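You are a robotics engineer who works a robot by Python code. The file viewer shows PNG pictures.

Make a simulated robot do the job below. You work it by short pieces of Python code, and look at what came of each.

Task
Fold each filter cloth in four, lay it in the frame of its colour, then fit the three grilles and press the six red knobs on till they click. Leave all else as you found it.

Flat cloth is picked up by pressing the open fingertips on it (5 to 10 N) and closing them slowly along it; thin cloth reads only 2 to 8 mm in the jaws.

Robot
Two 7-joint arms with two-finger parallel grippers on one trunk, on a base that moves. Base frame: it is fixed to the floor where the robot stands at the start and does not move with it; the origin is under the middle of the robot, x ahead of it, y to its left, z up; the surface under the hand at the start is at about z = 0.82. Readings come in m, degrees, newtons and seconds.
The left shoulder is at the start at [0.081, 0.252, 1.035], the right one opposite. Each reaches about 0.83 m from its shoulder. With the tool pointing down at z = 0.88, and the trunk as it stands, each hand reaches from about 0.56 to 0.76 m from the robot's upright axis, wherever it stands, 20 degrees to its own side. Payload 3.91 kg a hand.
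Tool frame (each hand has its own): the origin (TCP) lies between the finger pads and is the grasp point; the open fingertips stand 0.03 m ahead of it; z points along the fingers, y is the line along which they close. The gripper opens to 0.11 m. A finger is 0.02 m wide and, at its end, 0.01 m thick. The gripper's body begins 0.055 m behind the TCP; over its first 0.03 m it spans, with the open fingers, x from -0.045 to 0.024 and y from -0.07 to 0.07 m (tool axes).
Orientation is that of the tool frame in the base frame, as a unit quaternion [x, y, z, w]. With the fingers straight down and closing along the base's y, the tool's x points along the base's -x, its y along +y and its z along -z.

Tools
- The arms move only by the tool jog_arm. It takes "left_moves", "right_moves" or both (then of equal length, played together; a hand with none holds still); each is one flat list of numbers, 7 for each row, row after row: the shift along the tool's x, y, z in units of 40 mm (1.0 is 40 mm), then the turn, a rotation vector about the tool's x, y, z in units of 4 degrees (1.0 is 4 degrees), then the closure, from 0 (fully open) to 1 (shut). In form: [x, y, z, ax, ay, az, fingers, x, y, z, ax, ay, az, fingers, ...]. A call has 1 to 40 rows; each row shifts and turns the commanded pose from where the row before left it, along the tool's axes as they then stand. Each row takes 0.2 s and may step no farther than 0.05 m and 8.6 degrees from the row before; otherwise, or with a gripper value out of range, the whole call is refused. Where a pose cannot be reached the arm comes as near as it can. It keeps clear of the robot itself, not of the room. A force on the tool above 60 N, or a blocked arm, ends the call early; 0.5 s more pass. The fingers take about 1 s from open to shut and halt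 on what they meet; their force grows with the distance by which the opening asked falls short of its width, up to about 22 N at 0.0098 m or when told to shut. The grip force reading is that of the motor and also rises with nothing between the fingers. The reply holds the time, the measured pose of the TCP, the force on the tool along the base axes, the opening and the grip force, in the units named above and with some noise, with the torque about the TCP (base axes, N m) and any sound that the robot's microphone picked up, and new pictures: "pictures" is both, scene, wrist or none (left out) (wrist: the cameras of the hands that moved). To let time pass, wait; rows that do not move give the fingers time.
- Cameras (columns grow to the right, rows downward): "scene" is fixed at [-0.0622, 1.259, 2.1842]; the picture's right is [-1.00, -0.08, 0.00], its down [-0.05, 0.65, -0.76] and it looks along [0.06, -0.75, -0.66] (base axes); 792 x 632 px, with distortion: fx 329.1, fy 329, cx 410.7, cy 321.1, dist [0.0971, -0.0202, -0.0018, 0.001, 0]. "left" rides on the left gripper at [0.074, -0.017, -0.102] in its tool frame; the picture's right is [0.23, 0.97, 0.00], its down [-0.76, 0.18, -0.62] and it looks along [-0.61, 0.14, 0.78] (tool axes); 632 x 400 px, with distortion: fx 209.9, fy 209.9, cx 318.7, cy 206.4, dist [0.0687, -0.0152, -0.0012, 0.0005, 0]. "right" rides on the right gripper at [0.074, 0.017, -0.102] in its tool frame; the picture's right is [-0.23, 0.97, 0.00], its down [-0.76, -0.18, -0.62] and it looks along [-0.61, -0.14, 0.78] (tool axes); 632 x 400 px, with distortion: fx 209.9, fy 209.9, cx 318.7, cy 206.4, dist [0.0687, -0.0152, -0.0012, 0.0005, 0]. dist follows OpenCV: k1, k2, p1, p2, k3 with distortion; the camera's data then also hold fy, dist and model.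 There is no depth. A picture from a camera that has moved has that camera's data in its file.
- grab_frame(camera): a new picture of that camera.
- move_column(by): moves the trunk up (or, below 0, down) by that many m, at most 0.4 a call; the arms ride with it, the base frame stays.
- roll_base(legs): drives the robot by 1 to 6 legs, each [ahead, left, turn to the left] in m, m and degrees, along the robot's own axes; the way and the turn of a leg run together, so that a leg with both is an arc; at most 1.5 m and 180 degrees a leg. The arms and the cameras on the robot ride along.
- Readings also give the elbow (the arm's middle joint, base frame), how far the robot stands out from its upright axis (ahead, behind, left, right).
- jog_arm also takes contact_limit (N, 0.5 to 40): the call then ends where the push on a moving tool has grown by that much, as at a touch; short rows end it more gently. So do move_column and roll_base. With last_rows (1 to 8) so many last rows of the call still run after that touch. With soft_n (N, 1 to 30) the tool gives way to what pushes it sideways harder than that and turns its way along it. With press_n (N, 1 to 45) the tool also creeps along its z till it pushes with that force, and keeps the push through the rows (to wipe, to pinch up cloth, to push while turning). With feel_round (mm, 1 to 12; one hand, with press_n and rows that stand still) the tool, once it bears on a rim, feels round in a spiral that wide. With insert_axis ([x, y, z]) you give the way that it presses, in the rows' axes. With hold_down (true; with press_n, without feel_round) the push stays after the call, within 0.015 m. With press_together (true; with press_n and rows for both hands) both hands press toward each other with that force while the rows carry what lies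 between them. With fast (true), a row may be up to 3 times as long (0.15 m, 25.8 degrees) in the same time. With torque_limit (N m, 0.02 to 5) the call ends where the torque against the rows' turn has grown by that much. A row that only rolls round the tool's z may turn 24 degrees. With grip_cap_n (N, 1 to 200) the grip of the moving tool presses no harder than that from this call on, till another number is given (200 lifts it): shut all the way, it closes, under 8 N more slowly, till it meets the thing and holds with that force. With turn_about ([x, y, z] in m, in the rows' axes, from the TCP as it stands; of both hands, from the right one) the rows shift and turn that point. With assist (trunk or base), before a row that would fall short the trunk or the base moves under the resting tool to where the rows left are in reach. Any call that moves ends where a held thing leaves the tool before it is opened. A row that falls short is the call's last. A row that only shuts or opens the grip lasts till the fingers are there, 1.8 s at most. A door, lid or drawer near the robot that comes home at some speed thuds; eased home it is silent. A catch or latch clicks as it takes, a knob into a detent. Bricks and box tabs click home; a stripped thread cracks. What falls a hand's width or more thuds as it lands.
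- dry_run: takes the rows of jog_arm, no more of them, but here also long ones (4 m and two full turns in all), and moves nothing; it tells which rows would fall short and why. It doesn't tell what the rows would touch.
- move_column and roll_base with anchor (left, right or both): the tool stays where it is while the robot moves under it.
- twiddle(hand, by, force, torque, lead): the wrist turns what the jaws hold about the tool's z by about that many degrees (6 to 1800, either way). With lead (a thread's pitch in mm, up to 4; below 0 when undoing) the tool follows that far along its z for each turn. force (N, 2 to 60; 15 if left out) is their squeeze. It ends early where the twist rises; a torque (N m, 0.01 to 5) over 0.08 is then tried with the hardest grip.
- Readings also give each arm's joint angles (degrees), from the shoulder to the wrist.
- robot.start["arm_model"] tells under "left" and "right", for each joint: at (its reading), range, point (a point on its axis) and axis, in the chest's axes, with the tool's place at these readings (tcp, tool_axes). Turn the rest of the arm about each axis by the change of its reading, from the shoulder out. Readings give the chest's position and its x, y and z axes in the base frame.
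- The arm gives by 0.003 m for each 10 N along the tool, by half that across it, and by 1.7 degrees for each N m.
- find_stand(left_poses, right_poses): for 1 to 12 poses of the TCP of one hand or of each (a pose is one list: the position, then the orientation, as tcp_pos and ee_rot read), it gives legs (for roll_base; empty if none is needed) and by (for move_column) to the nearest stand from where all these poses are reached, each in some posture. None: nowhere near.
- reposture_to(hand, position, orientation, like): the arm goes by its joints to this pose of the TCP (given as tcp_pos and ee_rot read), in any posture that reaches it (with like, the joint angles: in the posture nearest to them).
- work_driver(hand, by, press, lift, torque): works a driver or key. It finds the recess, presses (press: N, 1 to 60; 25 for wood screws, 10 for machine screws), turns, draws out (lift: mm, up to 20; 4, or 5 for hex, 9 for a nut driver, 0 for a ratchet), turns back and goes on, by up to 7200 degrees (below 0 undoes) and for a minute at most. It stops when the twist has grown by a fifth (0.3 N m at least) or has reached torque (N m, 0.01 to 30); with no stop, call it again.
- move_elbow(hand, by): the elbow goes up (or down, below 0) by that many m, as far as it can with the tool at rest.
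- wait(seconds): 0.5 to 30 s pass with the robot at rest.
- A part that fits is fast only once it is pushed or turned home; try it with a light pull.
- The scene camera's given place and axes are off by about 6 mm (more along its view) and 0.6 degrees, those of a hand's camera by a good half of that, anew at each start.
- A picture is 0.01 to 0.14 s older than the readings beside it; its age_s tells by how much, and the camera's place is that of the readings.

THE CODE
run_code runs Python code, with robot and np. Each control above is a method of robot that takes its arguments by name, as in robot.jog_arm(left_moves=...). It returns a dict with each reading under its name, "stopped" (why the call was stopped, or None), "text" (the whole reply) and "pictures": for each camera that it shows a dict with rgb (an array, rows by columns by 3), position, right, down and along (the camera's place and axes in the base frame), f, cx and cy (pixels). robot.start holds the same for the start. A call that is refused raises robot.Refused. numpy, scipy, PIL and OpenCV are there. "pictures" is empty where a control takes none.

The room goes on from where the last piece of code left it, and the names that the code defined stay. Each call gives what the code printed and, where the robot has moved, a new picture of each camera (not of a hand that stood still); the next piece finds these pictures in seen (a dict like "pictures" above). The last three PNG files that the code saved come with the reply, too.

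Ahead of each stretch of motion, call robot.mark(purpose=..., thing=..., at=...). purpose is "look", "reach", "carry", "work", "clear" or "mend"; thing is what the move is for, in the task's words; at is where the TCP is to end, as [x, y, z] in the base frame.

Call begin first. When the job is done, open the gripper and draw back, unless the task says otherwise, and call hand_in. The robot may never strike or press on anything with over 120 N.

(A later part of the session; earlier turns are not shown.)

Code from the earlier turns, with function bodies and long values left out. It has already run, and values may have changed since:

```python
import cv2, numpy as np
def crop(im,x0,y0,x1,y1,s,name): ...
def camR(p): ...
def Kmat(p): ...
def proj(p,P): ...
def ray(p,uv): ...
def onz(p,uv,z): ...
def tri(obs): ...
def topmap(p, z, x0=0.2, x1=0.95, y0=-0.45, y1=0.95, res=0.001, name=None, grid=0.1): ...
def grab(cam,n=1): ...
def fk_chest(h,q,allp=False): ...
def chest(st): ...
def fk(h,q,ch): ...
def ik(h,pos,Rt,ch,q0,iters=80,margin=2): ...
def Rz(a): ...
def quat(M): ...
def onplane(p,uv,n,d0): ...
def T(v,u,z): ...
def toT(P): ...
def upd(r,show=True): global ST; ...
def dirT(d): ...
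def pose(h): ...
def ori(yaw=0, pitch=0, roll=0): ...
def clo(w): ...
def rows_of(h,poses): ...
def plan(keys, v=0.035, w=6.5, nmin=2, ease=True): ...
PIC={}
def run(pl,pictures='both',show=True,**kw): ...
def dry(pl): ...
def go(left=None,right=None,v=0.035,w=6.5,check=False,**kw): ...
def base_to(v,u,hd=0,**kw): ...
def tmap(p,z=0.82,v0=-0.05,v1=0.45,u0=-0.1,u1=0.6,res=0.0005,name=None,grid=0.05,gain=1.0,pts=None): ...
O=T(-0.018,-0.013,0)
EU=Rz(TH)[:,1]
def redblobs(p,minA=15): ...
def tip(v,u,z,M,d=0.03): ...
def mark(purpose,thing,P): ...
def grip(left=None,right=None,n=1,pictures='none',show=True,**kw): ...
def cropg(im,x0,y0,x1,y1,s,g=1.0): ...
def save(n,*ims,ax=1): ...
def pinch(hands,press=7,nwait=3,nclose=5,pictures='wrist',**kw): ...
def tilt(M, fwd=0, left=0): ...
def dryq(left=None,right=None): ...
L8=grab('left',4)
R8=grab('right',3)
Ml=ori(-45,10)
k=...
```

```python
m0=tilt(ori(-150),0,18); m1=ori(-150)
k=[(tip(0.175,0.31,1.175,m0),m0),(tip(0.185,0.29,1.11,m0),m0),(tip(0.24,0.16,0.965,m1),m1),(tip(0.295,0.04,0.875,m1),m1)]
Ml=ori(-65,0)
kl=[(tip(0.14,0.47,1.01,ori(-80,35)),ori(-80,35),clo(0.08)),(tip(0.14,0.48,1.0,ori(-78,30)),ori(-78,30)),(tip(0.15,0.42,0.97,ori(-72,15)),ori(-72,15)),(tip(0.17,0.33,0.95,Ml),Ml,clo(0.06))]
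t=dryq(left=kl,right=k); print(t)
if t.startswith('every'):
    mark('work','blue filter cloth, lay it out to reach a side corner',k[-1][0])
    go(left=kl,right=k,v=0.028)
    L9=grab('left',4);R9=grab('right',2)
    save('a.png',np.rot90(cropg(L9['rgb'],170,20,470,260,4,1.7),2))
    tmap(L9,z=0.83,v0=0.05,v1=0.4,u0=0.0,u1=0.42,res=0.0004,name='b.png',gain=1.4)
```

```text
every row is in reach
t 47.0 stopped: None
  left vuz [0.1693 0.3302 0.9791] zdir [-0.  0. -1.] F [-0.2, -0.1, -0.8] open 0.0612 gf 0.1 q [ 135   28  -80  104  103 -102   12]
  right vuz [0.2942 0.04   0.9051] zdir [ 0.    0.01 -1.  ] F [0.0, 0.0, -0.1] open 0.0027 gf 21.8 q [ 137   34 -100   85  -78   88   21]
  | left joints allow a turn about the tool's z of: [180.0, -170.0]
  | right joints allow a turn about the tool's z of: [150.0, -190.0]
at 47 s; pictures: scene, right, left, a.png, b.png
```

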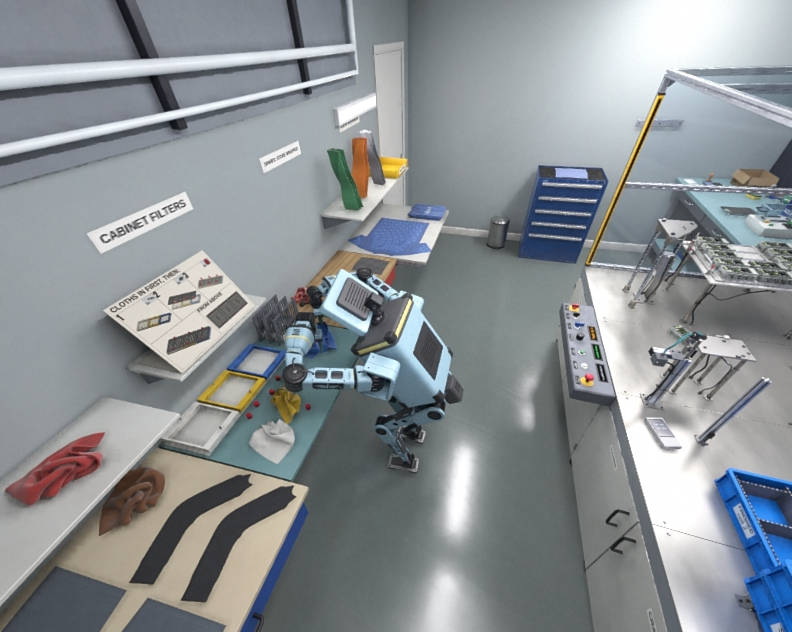

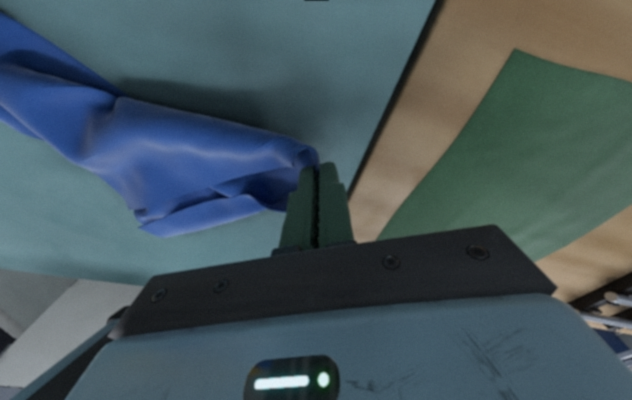

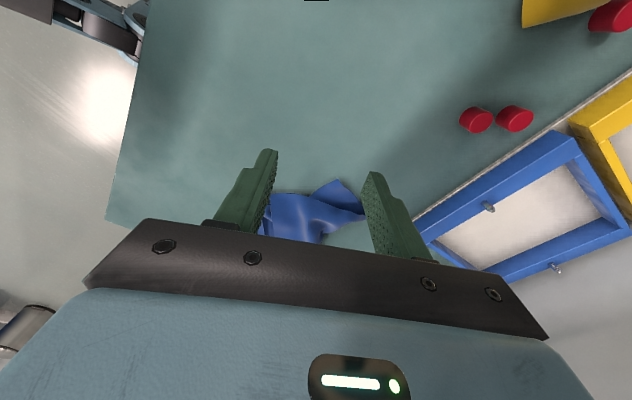

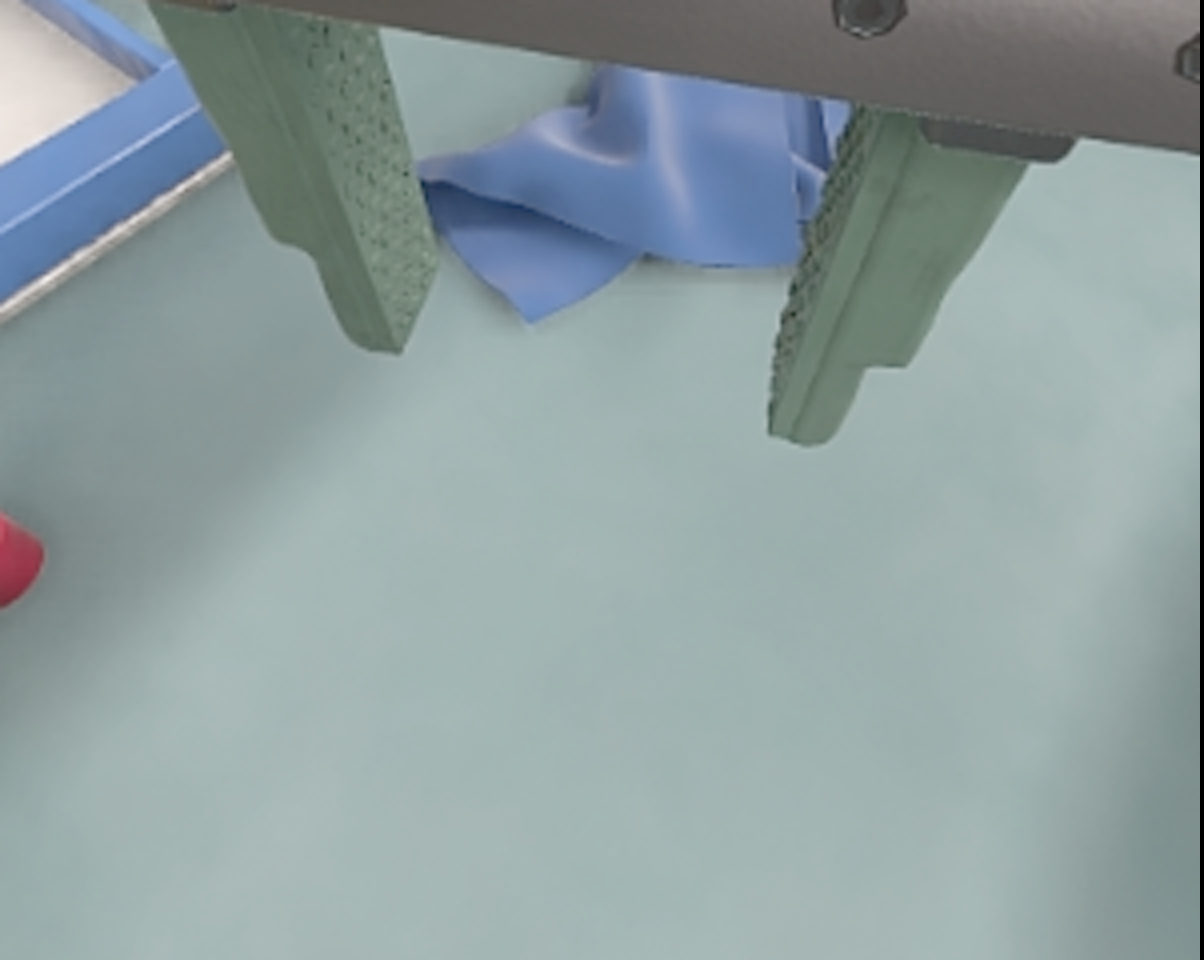

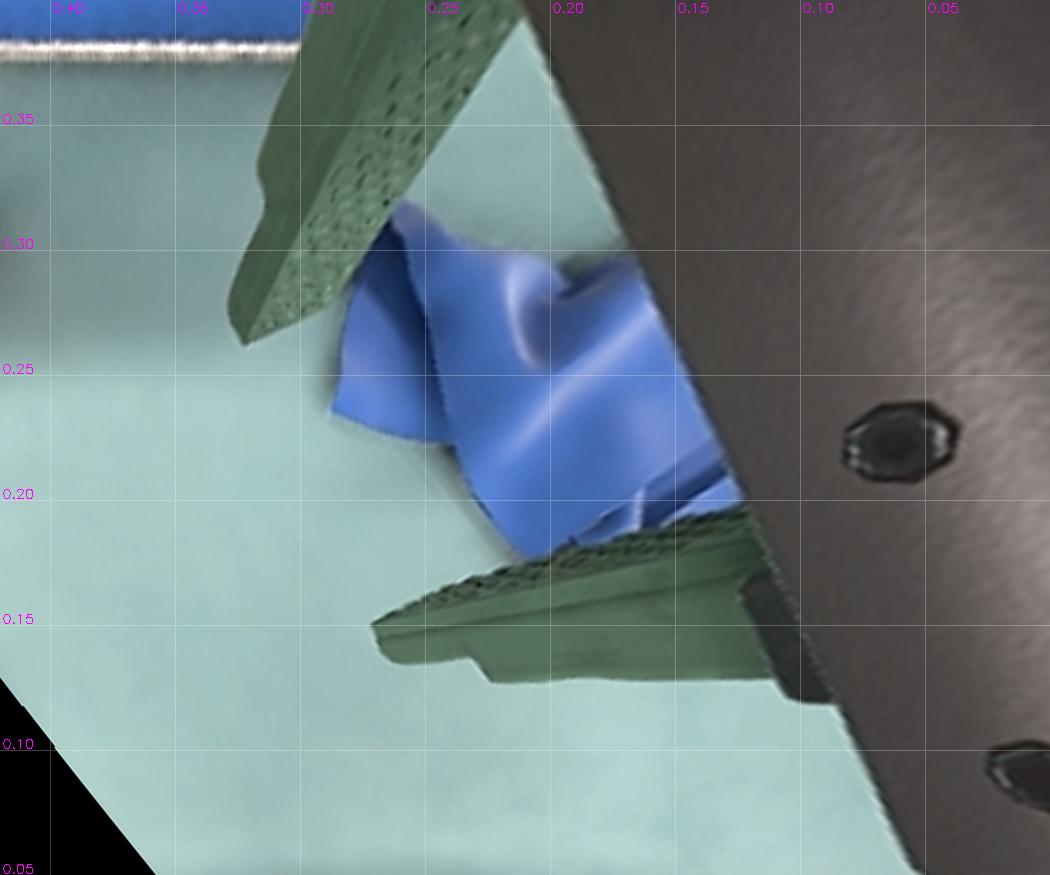

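```python
Ml=ori(-50,0)
mark('reach','blue filter cloth, second corner',tip(0.19,0.215,0.825,Ml))
go(left=[(tip(0.185,0.225,0.89,Ml),Ml,clo(0.05))],v=0.03)
L10=grab('left',4)
save('a.png',np.rot90(cropg(L10['rgb'],190,40,450,260,5,1.7),2))
o1=tmap(L10,z=0.828,v0=0.1,v1=0.32,u0=0.08,u1=0.32,res=0.0003,name='b.png',gain=1.5,grid=0.02)
o2=tmap(R9,z=0.828,v0=0.1,v1=0.32,u0=0.08,u1=0.32,res=0.0003,name='c.png',gain=1.5,grid=0.02)
save('b.png',o1,o2)
```

```text
t 48.8 stopped: None
  left vuz [0.1856 0.2246 0.9201] zdir [-0.    0.01 -1.  ] F [0.1, 0.4, -0.3] open 0.0496 gf 0.2 q [131  11 -86  92  98 -96  31]
  right vuz [0.2946 0.0401 0.9044] zdir [ 0.  0. -1.] F [0.2, 0.0, 0.3] open 0.0027 gf 21.2 q [ 138   34 -101   85  -78   88   21]
  | left joints allow a turn about the tool's z of: [200.0, -140.0]
at 49 s; pictures: scene, left, a.png, c.png, b.png
```

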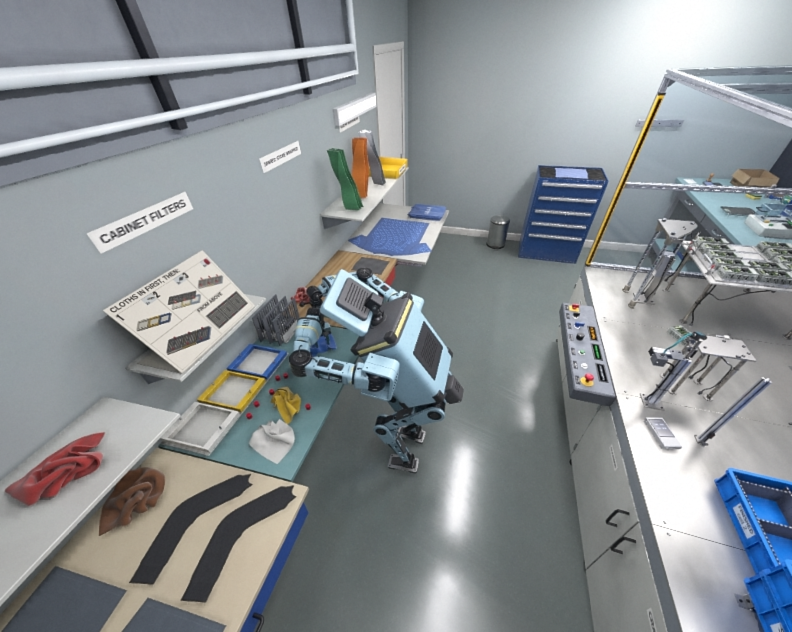

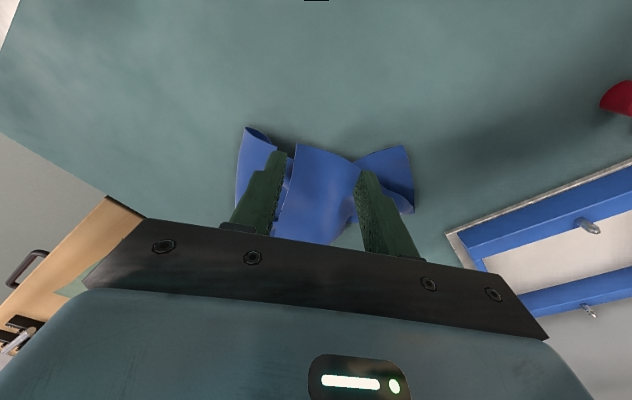

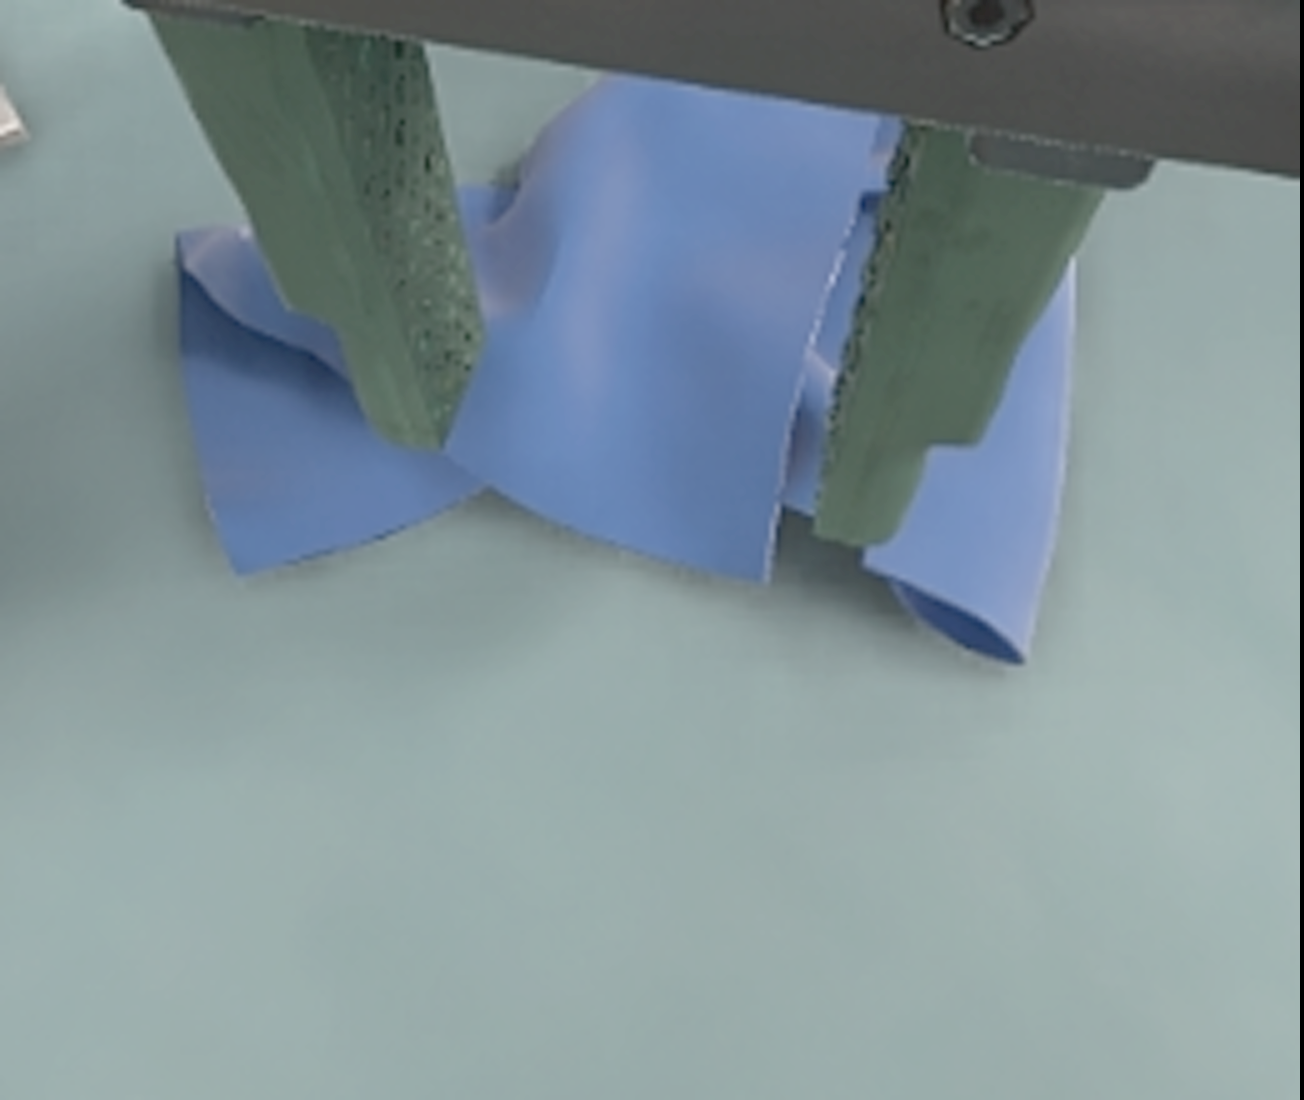

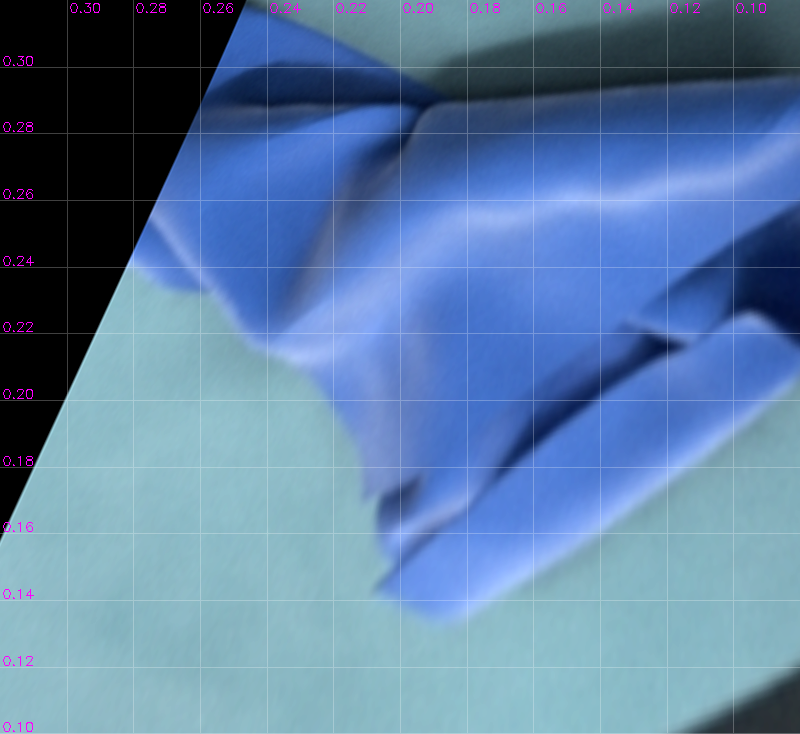

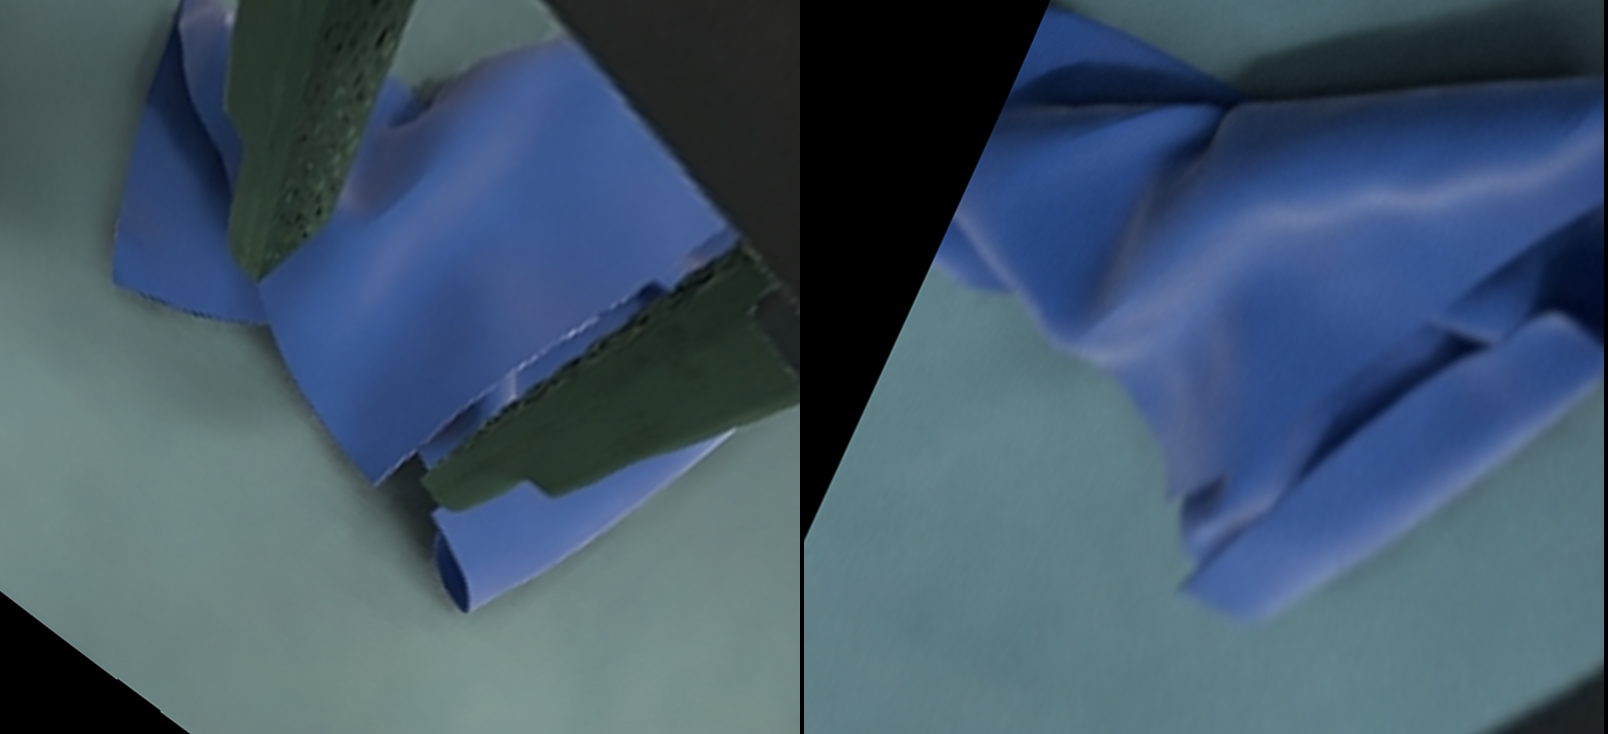

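```python
Ml=ori(-56,0)
go(left=[(tip(0.186,0.2145,0.855,Ml),Ml,clo(0.025)),(tip(0.186,0.2138,0.827,Ml),Ml,clo(0.025))],v=0.025,pictures='wrist')
a=np.rot90(cropg(PIC['left']['rgb'],230,90,410,250,4,1.7),2)
pinch(['left'],press=6,nclose=4)
save('a.png',a,np.rot90(cropg(PIC['left']['rgb'],230,90,410,250,4,1.7),2))
```

```text
t 50.2 stopped: None
  left vuz [0.1861 0.214  0.8577] zdir [-0. -0. -1.] F [0.1, 0.0, -0.1] open 0.0255 gf 0.1 q [125   9 -89  92  91 -91  26]
  right vuz [0.2944 0.04   0.9047] zdir [ 0.    0.01 -1.  ] F [0.2, -0.1, -0.1] open 0.0027 gf 21.8 q [ 138   34 -101   85  -78   88   21]
  | left joints allow a turn about the tool's z of: [190.0, -150.0]
t 52.2 stopped: None
  left vuz [0.1867 0.2139 0.8555] zdir [ 0.01 -0.01 -1.  ] F [1.1, 0.8, 5.8] open 0.0024 gf 21.4 q [125  10 -89  92  91 -90  26]
  right vuz [0.2942 0.0401 0.9048] zdir [ 0.    0.01 -1.  ] F [-0.2, 0.1, -0.1] open 0.0027 gf 22.0 q [ 138   34 -101   85  -78   88   21]
  | left joints allow a turn about the tool's z of: [190.0, -140.0]
at 52 s; pictures: scene, left, a.png
```

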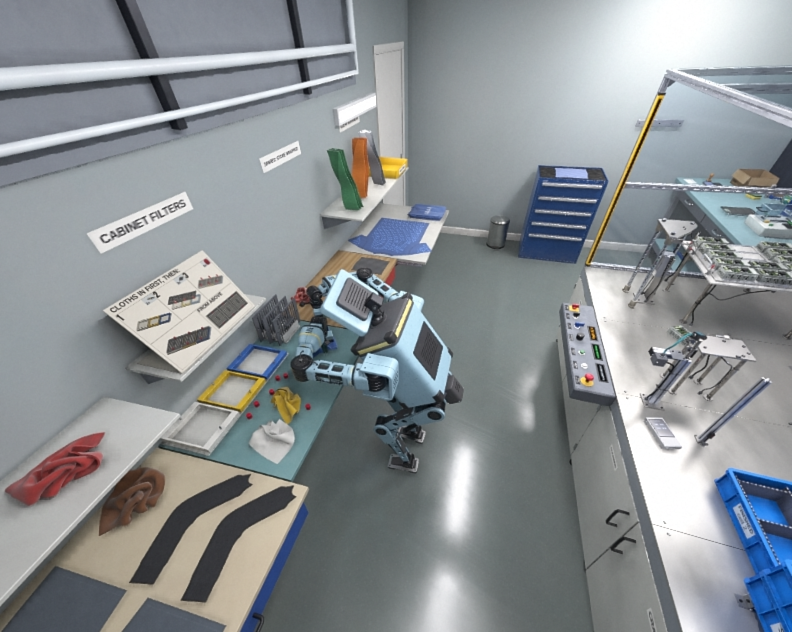

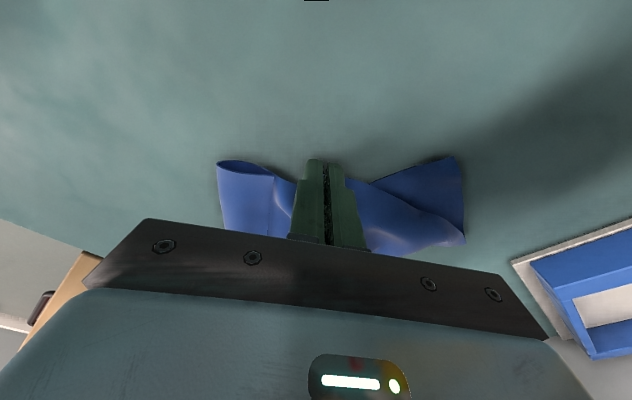

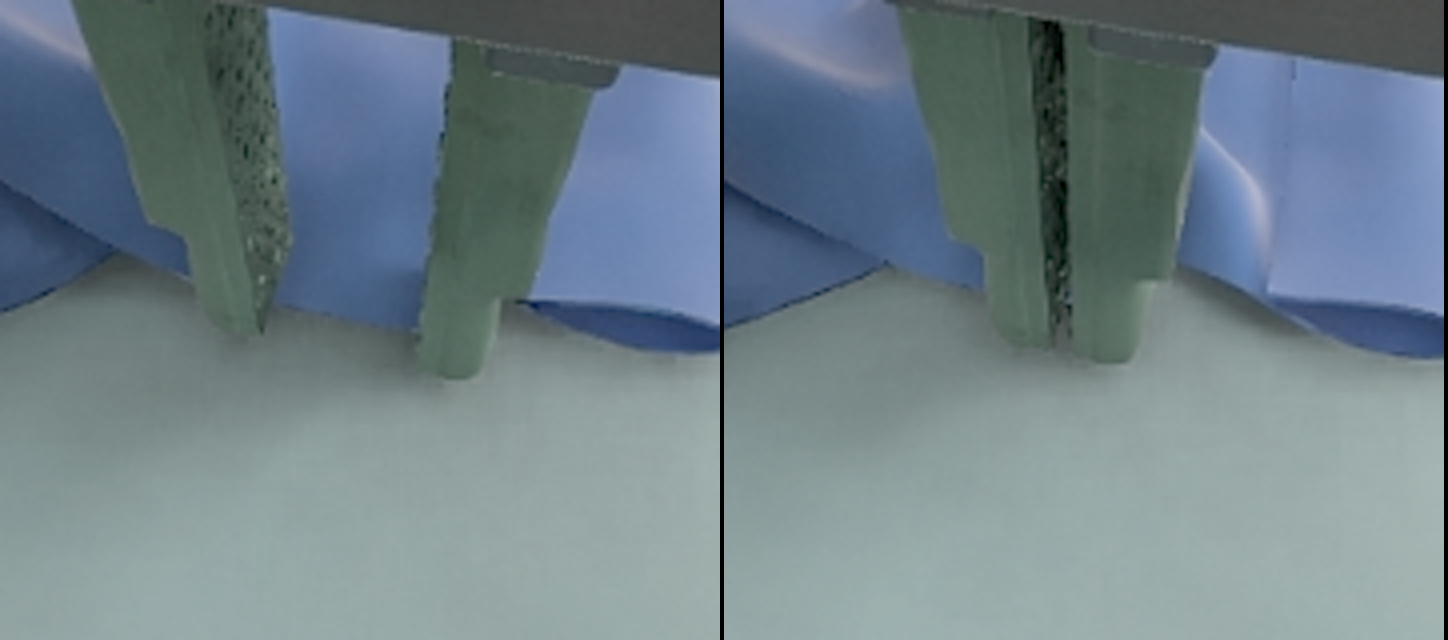

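```python
def both(v,uc,z,sep,yl=-90,yr=-100,f=0,inw=0,gl=None,gr=None):
    Ml=tilt(ori(yl),f,-inw); Mr=tilt(ori(yr),f,inw)
    return (tip(v,uc+sep/2,z,Ml),Ml,gl),(tip(v,uc-sep/2,z,Mr),Mr,gr)
e=both(0.25,0.2,1.11,0.22,f=15,inw=15)
m=ori(-62); m2=tilt(ori(-75),8,-8); r1=ori(-145); r2=tilt(ori(-120),8,8)
kl=[(tip(0.192,0.218,0.87,m),m),(tip(0.225,0.265,0.99,m2),m2),e[0]]
kr=[(tip(0.29,0.043,0.895,r1),r1),(tip(0.268,0.065,0.995,r2),r2),e[1]]
t=dryq(left=kl,right=kr); print(t)
if t.startswith('every'):
    mark('work','blue filter cloth, spread it',e[0][0])
    go(left=kl,right=kr,v=0.028)
    S=grab('scene',3); crop(S['rgb'],260,250,390,400,6,'a.png')
```

```text
every row is in reach
t 55.5 stopped: None
  left vuz [0.2433 0.316  1.1353] zdir [ 0.25 -0.25 -0.94] F [0.0, -0.1, -0.9] open 0.0024 gf 21.5 q [ 144   23  -69   84  100 -100  -25]
  right vuz [0.2429 0.0833 1.1385] zdir [ 0.25  0.25 -0.93] F [-0.2, -0.3, 0.2] open 0.0027 gf 21.7 q [153  37 -82  90 -71  94 -20]
  | left joints allow a turn about the tool's z of: [140.0, -200.0]
  | right joints allow a turn about the tool's z of: [200.0, -150.0]
at 56 s; pictures: scene, right, left, a.png
```

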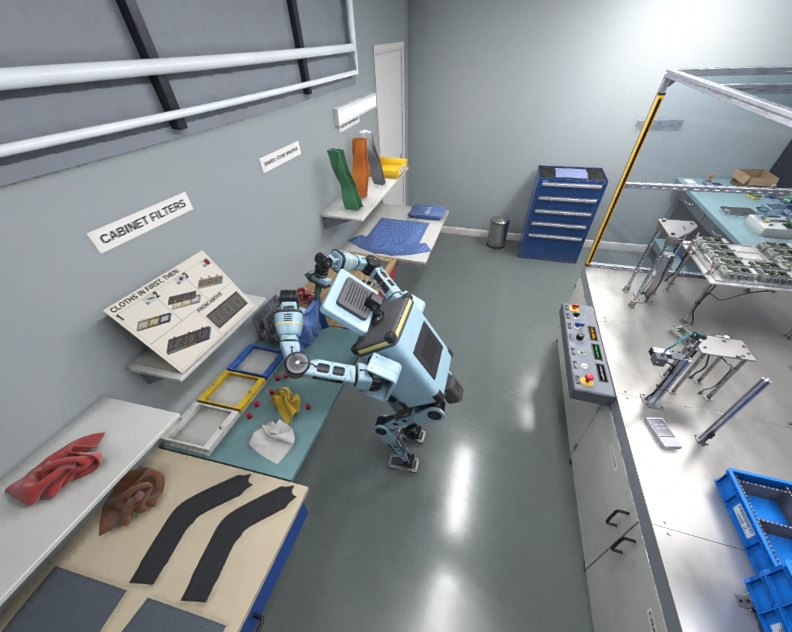

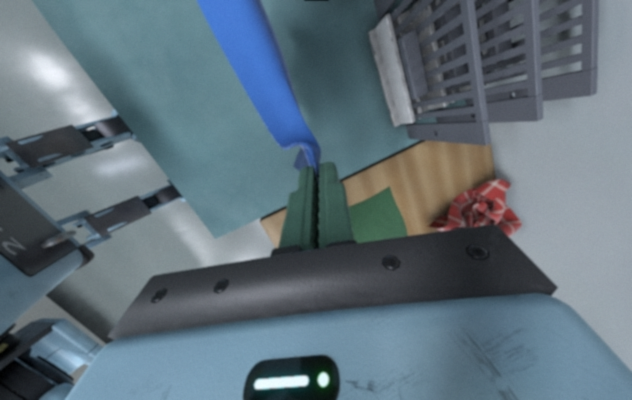

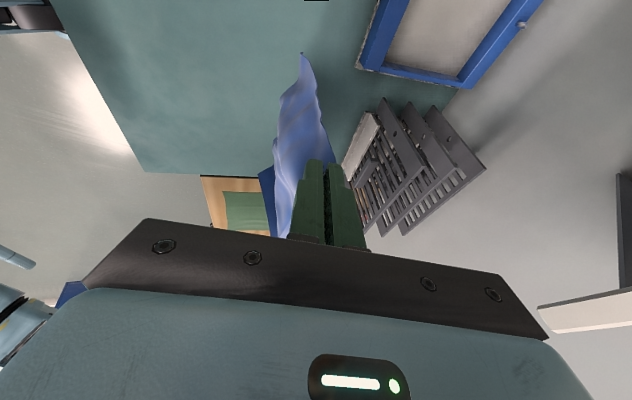

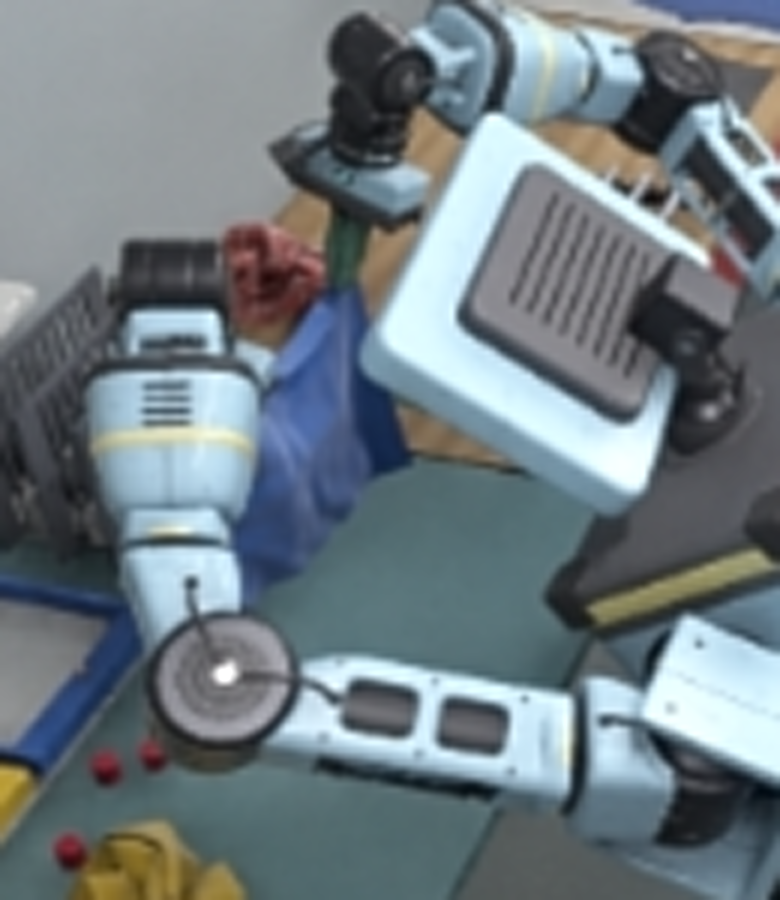

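```python
L11=grab('left',4);R11=grab('right',3);S11=grab('scene',4)
save('a.png',np.rot90(cropg(L11['rgb'],230,30,400,250,5,1.5),2),np.rot90(cropg(R11['rgb'],180,0,380,220,5,1.3),2))
X,e=tri([(L11,[258,172]),(S11,[260+410/6,250+465/6])]); print(toT(X),e)
print([toT(onplane(L11,[[303,52]],EU,O@EU+u))[0] for u in (0.28,0.30,0.32)])
```

```text
[0.2203 0.1204 0.9105] [array([-0.4, -4.9]), array([ 0.2, -1.6])]
[array([0.291 , 0.28  , 0.8124]), array([0.2778, 0.3   , 0.8719]), array([0.2646, 0.32  , 0.9315])]
at 58 s; pictures: a.png
```

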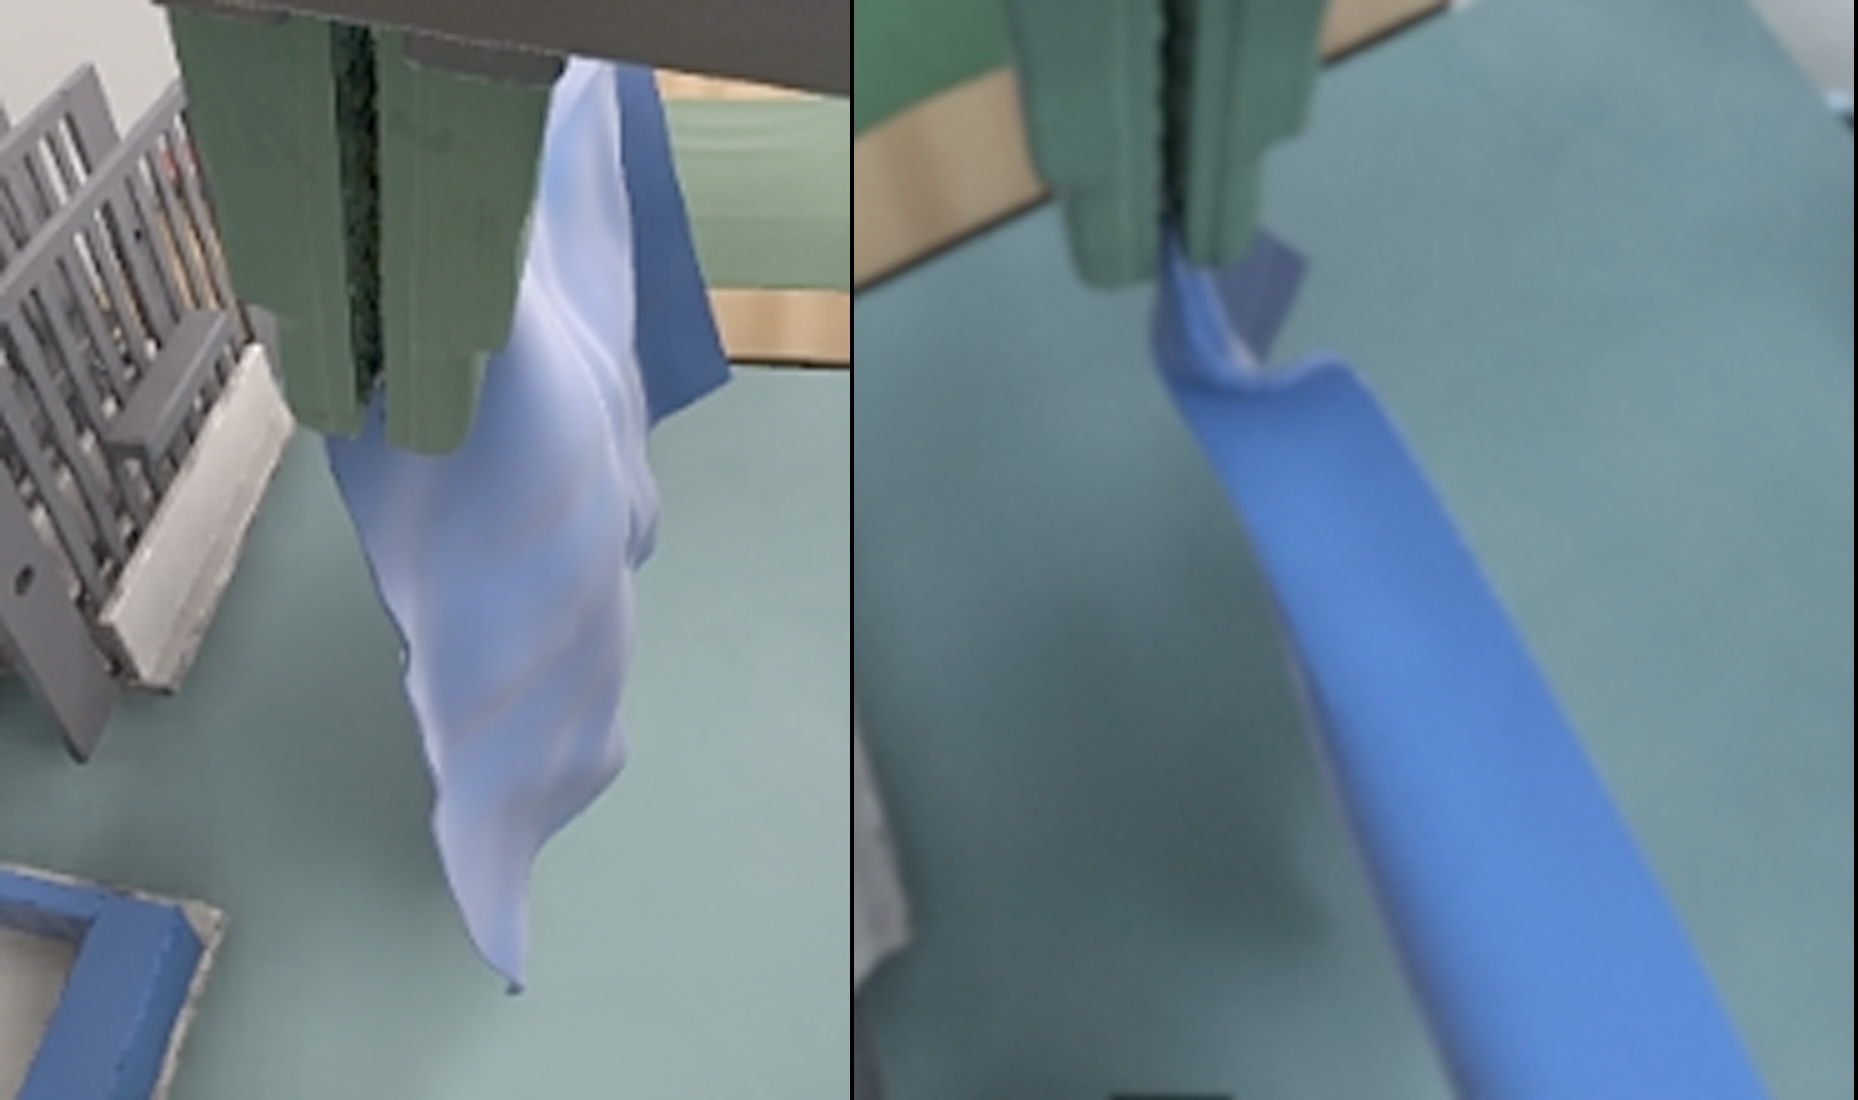

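```python
X,e=tri([(L11,[253.6,174.8]),(R11,[289.2,167.6])]); print(toT(X),e)
e=both(0.25,0.2,1.10,0.24,f=8,inw=8,yr=-105)
t=dryq(left=[e[0]],right=[e[1]]); print(t)
go(left=[e[0]],right=[e[1]],v=0.008,w=3)
L12=grab('left',3);R12=grab('right',3);S12=grab('scene',3)
save('a.png',np.rot90(cropg(L12['rgb'],230,30,400,250,4,1.5),2),np.rot90(cropg(R12['rgb'],180,0,380,220,4,1.3),2))
crop(S12['rgb'],260,250,390,400,6,'b.png')
```

```text
[0.2172 0.073  0.8849] [array([ 1.5, -0.1]), array([-1.4,  0.9])]
every row is in reach
t 60.0 stopped: None
  left vuz [0.2459 0.323  1.129 ] zdir [ 0.13 -0.14 -0.98] F [-0.8, -3.9, -1.0] open 0.0024 gf 20.7 q [ 147   20  -74   76  104 -106  -29]
  right vuz [0.2466 0.0765 1.1293] zdir [ 0.14  0.14 -0.98] F [1.1, 3.7, 0.4] open 0.0027 gf 22.1 q [154  32 -85  83 -68 102 -18]
  | left joints allow a turn about the tool's z of: [140.0, -210.0]
  | right joints allow a turn about the tool's z of: [190.0, -150.0]
at 61 s; pictures: scene, right, left, a.png, b.png
```

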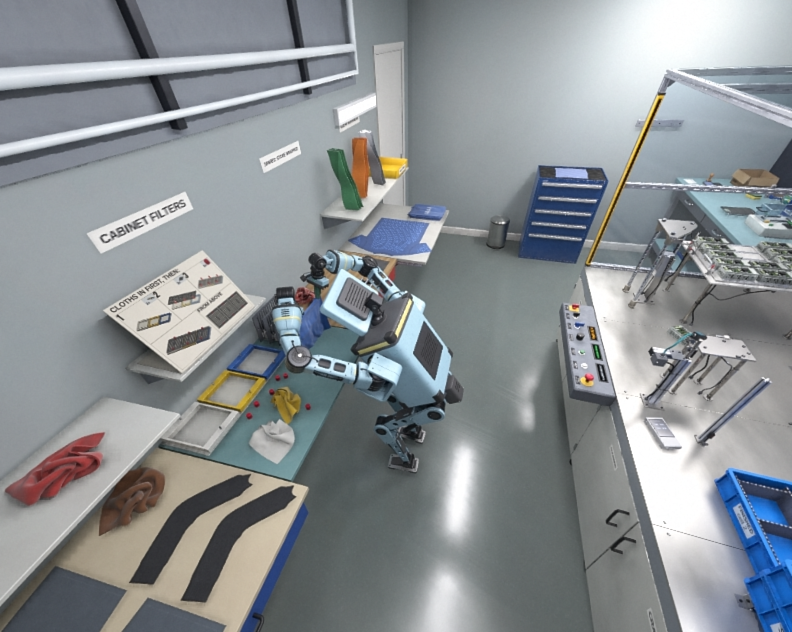

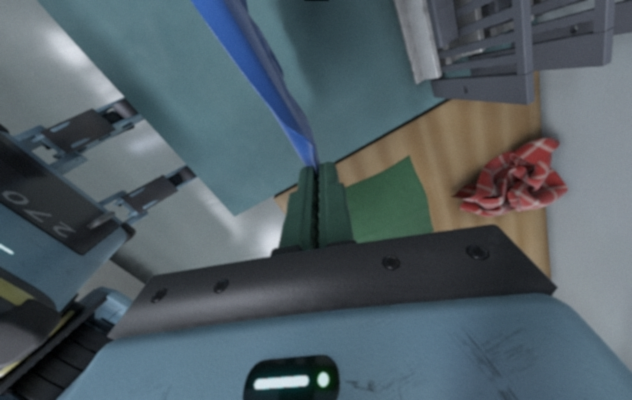

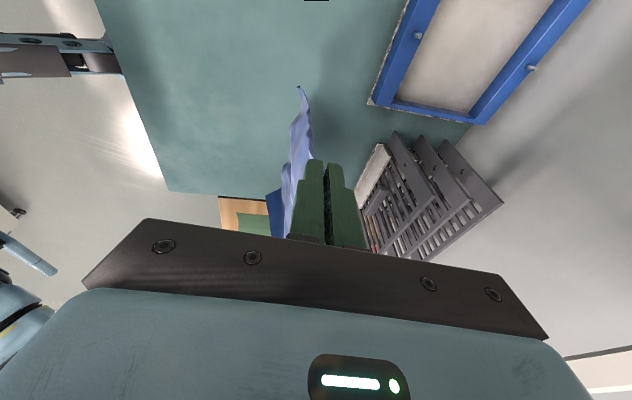

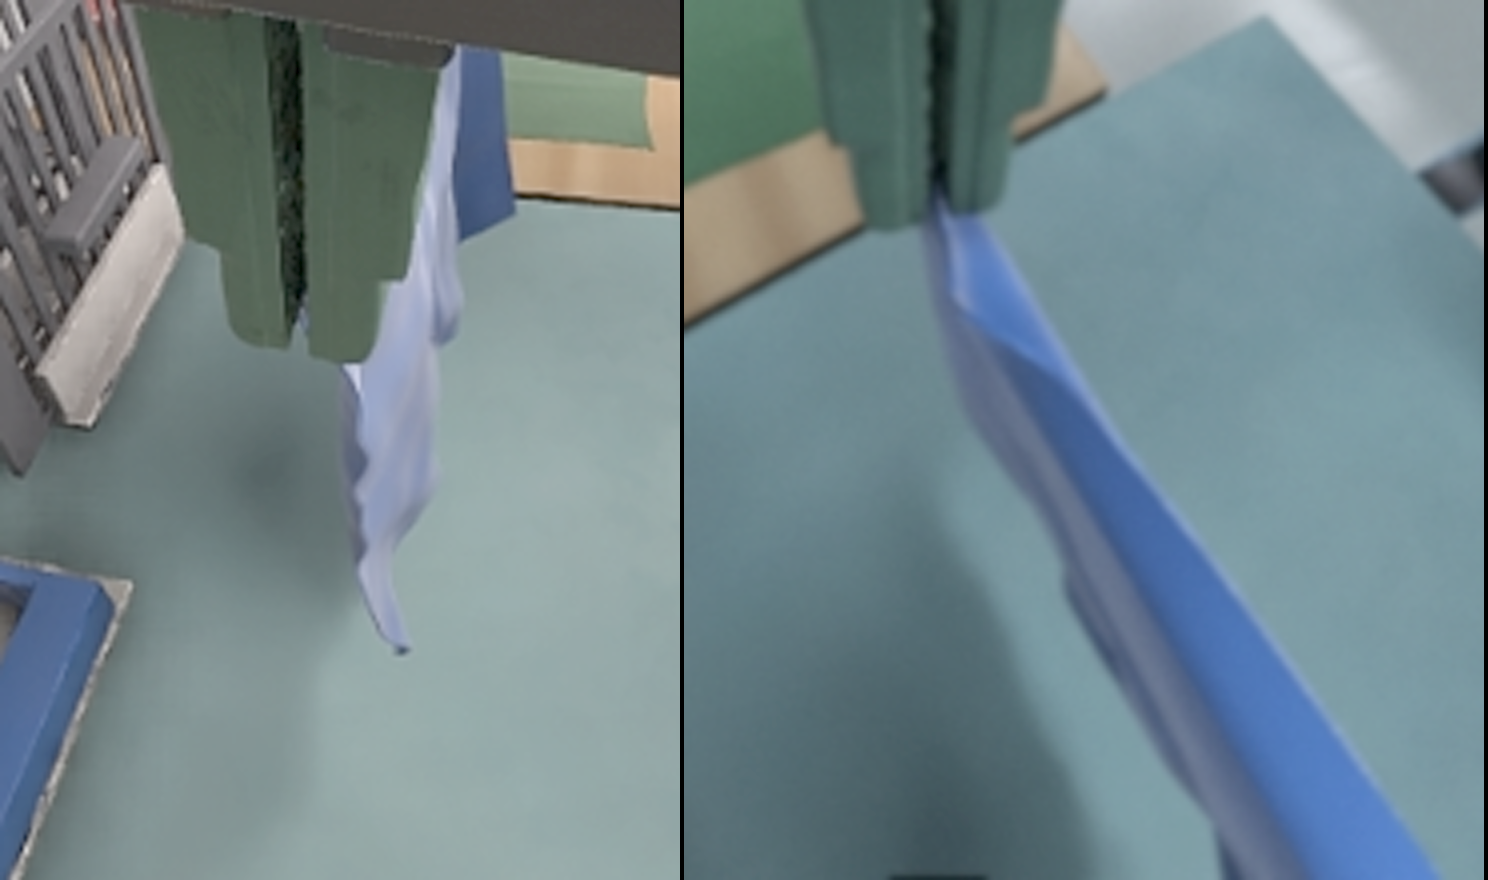

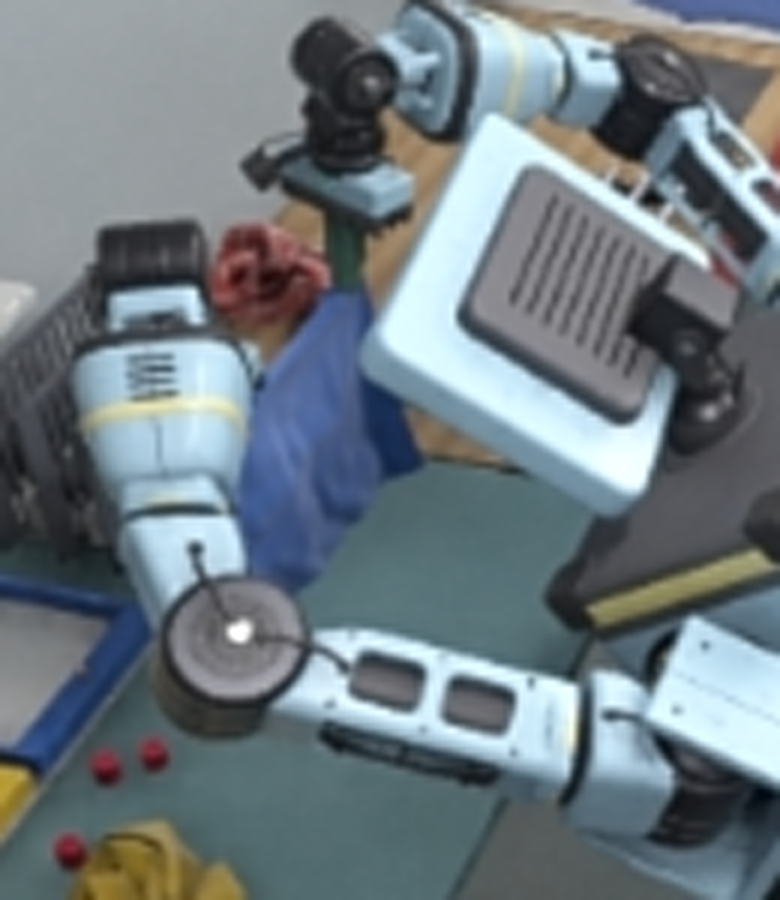

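```python
seq=[both(0.16,0.2,1.095,0.23,inw=18,yr=-105),both(0.09,0.2,1.07,0.23,inw=22,yr=-105),both(0.105,0.2,1.025,0.23,inw=20,yr=-105),both(0.20,0.2,0.925,0.23,inw=10,f=0,yr=-115),both(0.285,0.2,0.862,0.23,inw=5,yr=-120),both(0.32,0.2,0.85,0.23,inw=5,yr=-120)]
kl=[s[0] for s in seq];kr=[s[1] for s in seq]
t=dryq(left=kl,right=kr); print(t)
if t.startswith('every'):
    mark('work','blue filter cloth, lay it flat',kl[-1][0])
    go(left=kl,right=kr,v=0.025)
    L13=grab('left',3);R13=grab('right',3);S13=grab('scene',4)
    save('a.png',tmap(L13,z=0.825,v0=0.0,v1=0.4,u0=0.0,u1=0.4,res=0.0006,name='b.png',gain=1.3),tmap(R13,z=0.825,v0=0.0,v1=0.4,u0=0.0,u1=0.4,res=0.0006,name='b.png',gain=1.3))
    crop(S13['rgb'],260,270,390,400,6,'b.png')
```

```text
every row is in reach
t 65.5 stopped: None
  left vuz [0.3215 0.3189 0.8812] zdir [ 0.   -0.09 -1.  ] F [-0.1, -0.9, -0.6] open 0.0024 gf 20.7 q [126  16 -86  68  93 -90 -39]
  right vuz [0.3198 0.0814 0.8789] zdir [-0.    0.09 -1.  ] F [0.1, 0.8, 0.1] open 0.0027 gf 22.4 q [131  28 -97  77 -80  85 -11]
  | left joints allow a turn about the tool's z of: [130.0, -210.0]
  | right joints allow a turn about the tool's z of: [200.0, -160.0]
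at 65 s; pictures: scene, right, left, a.png, b.png
```

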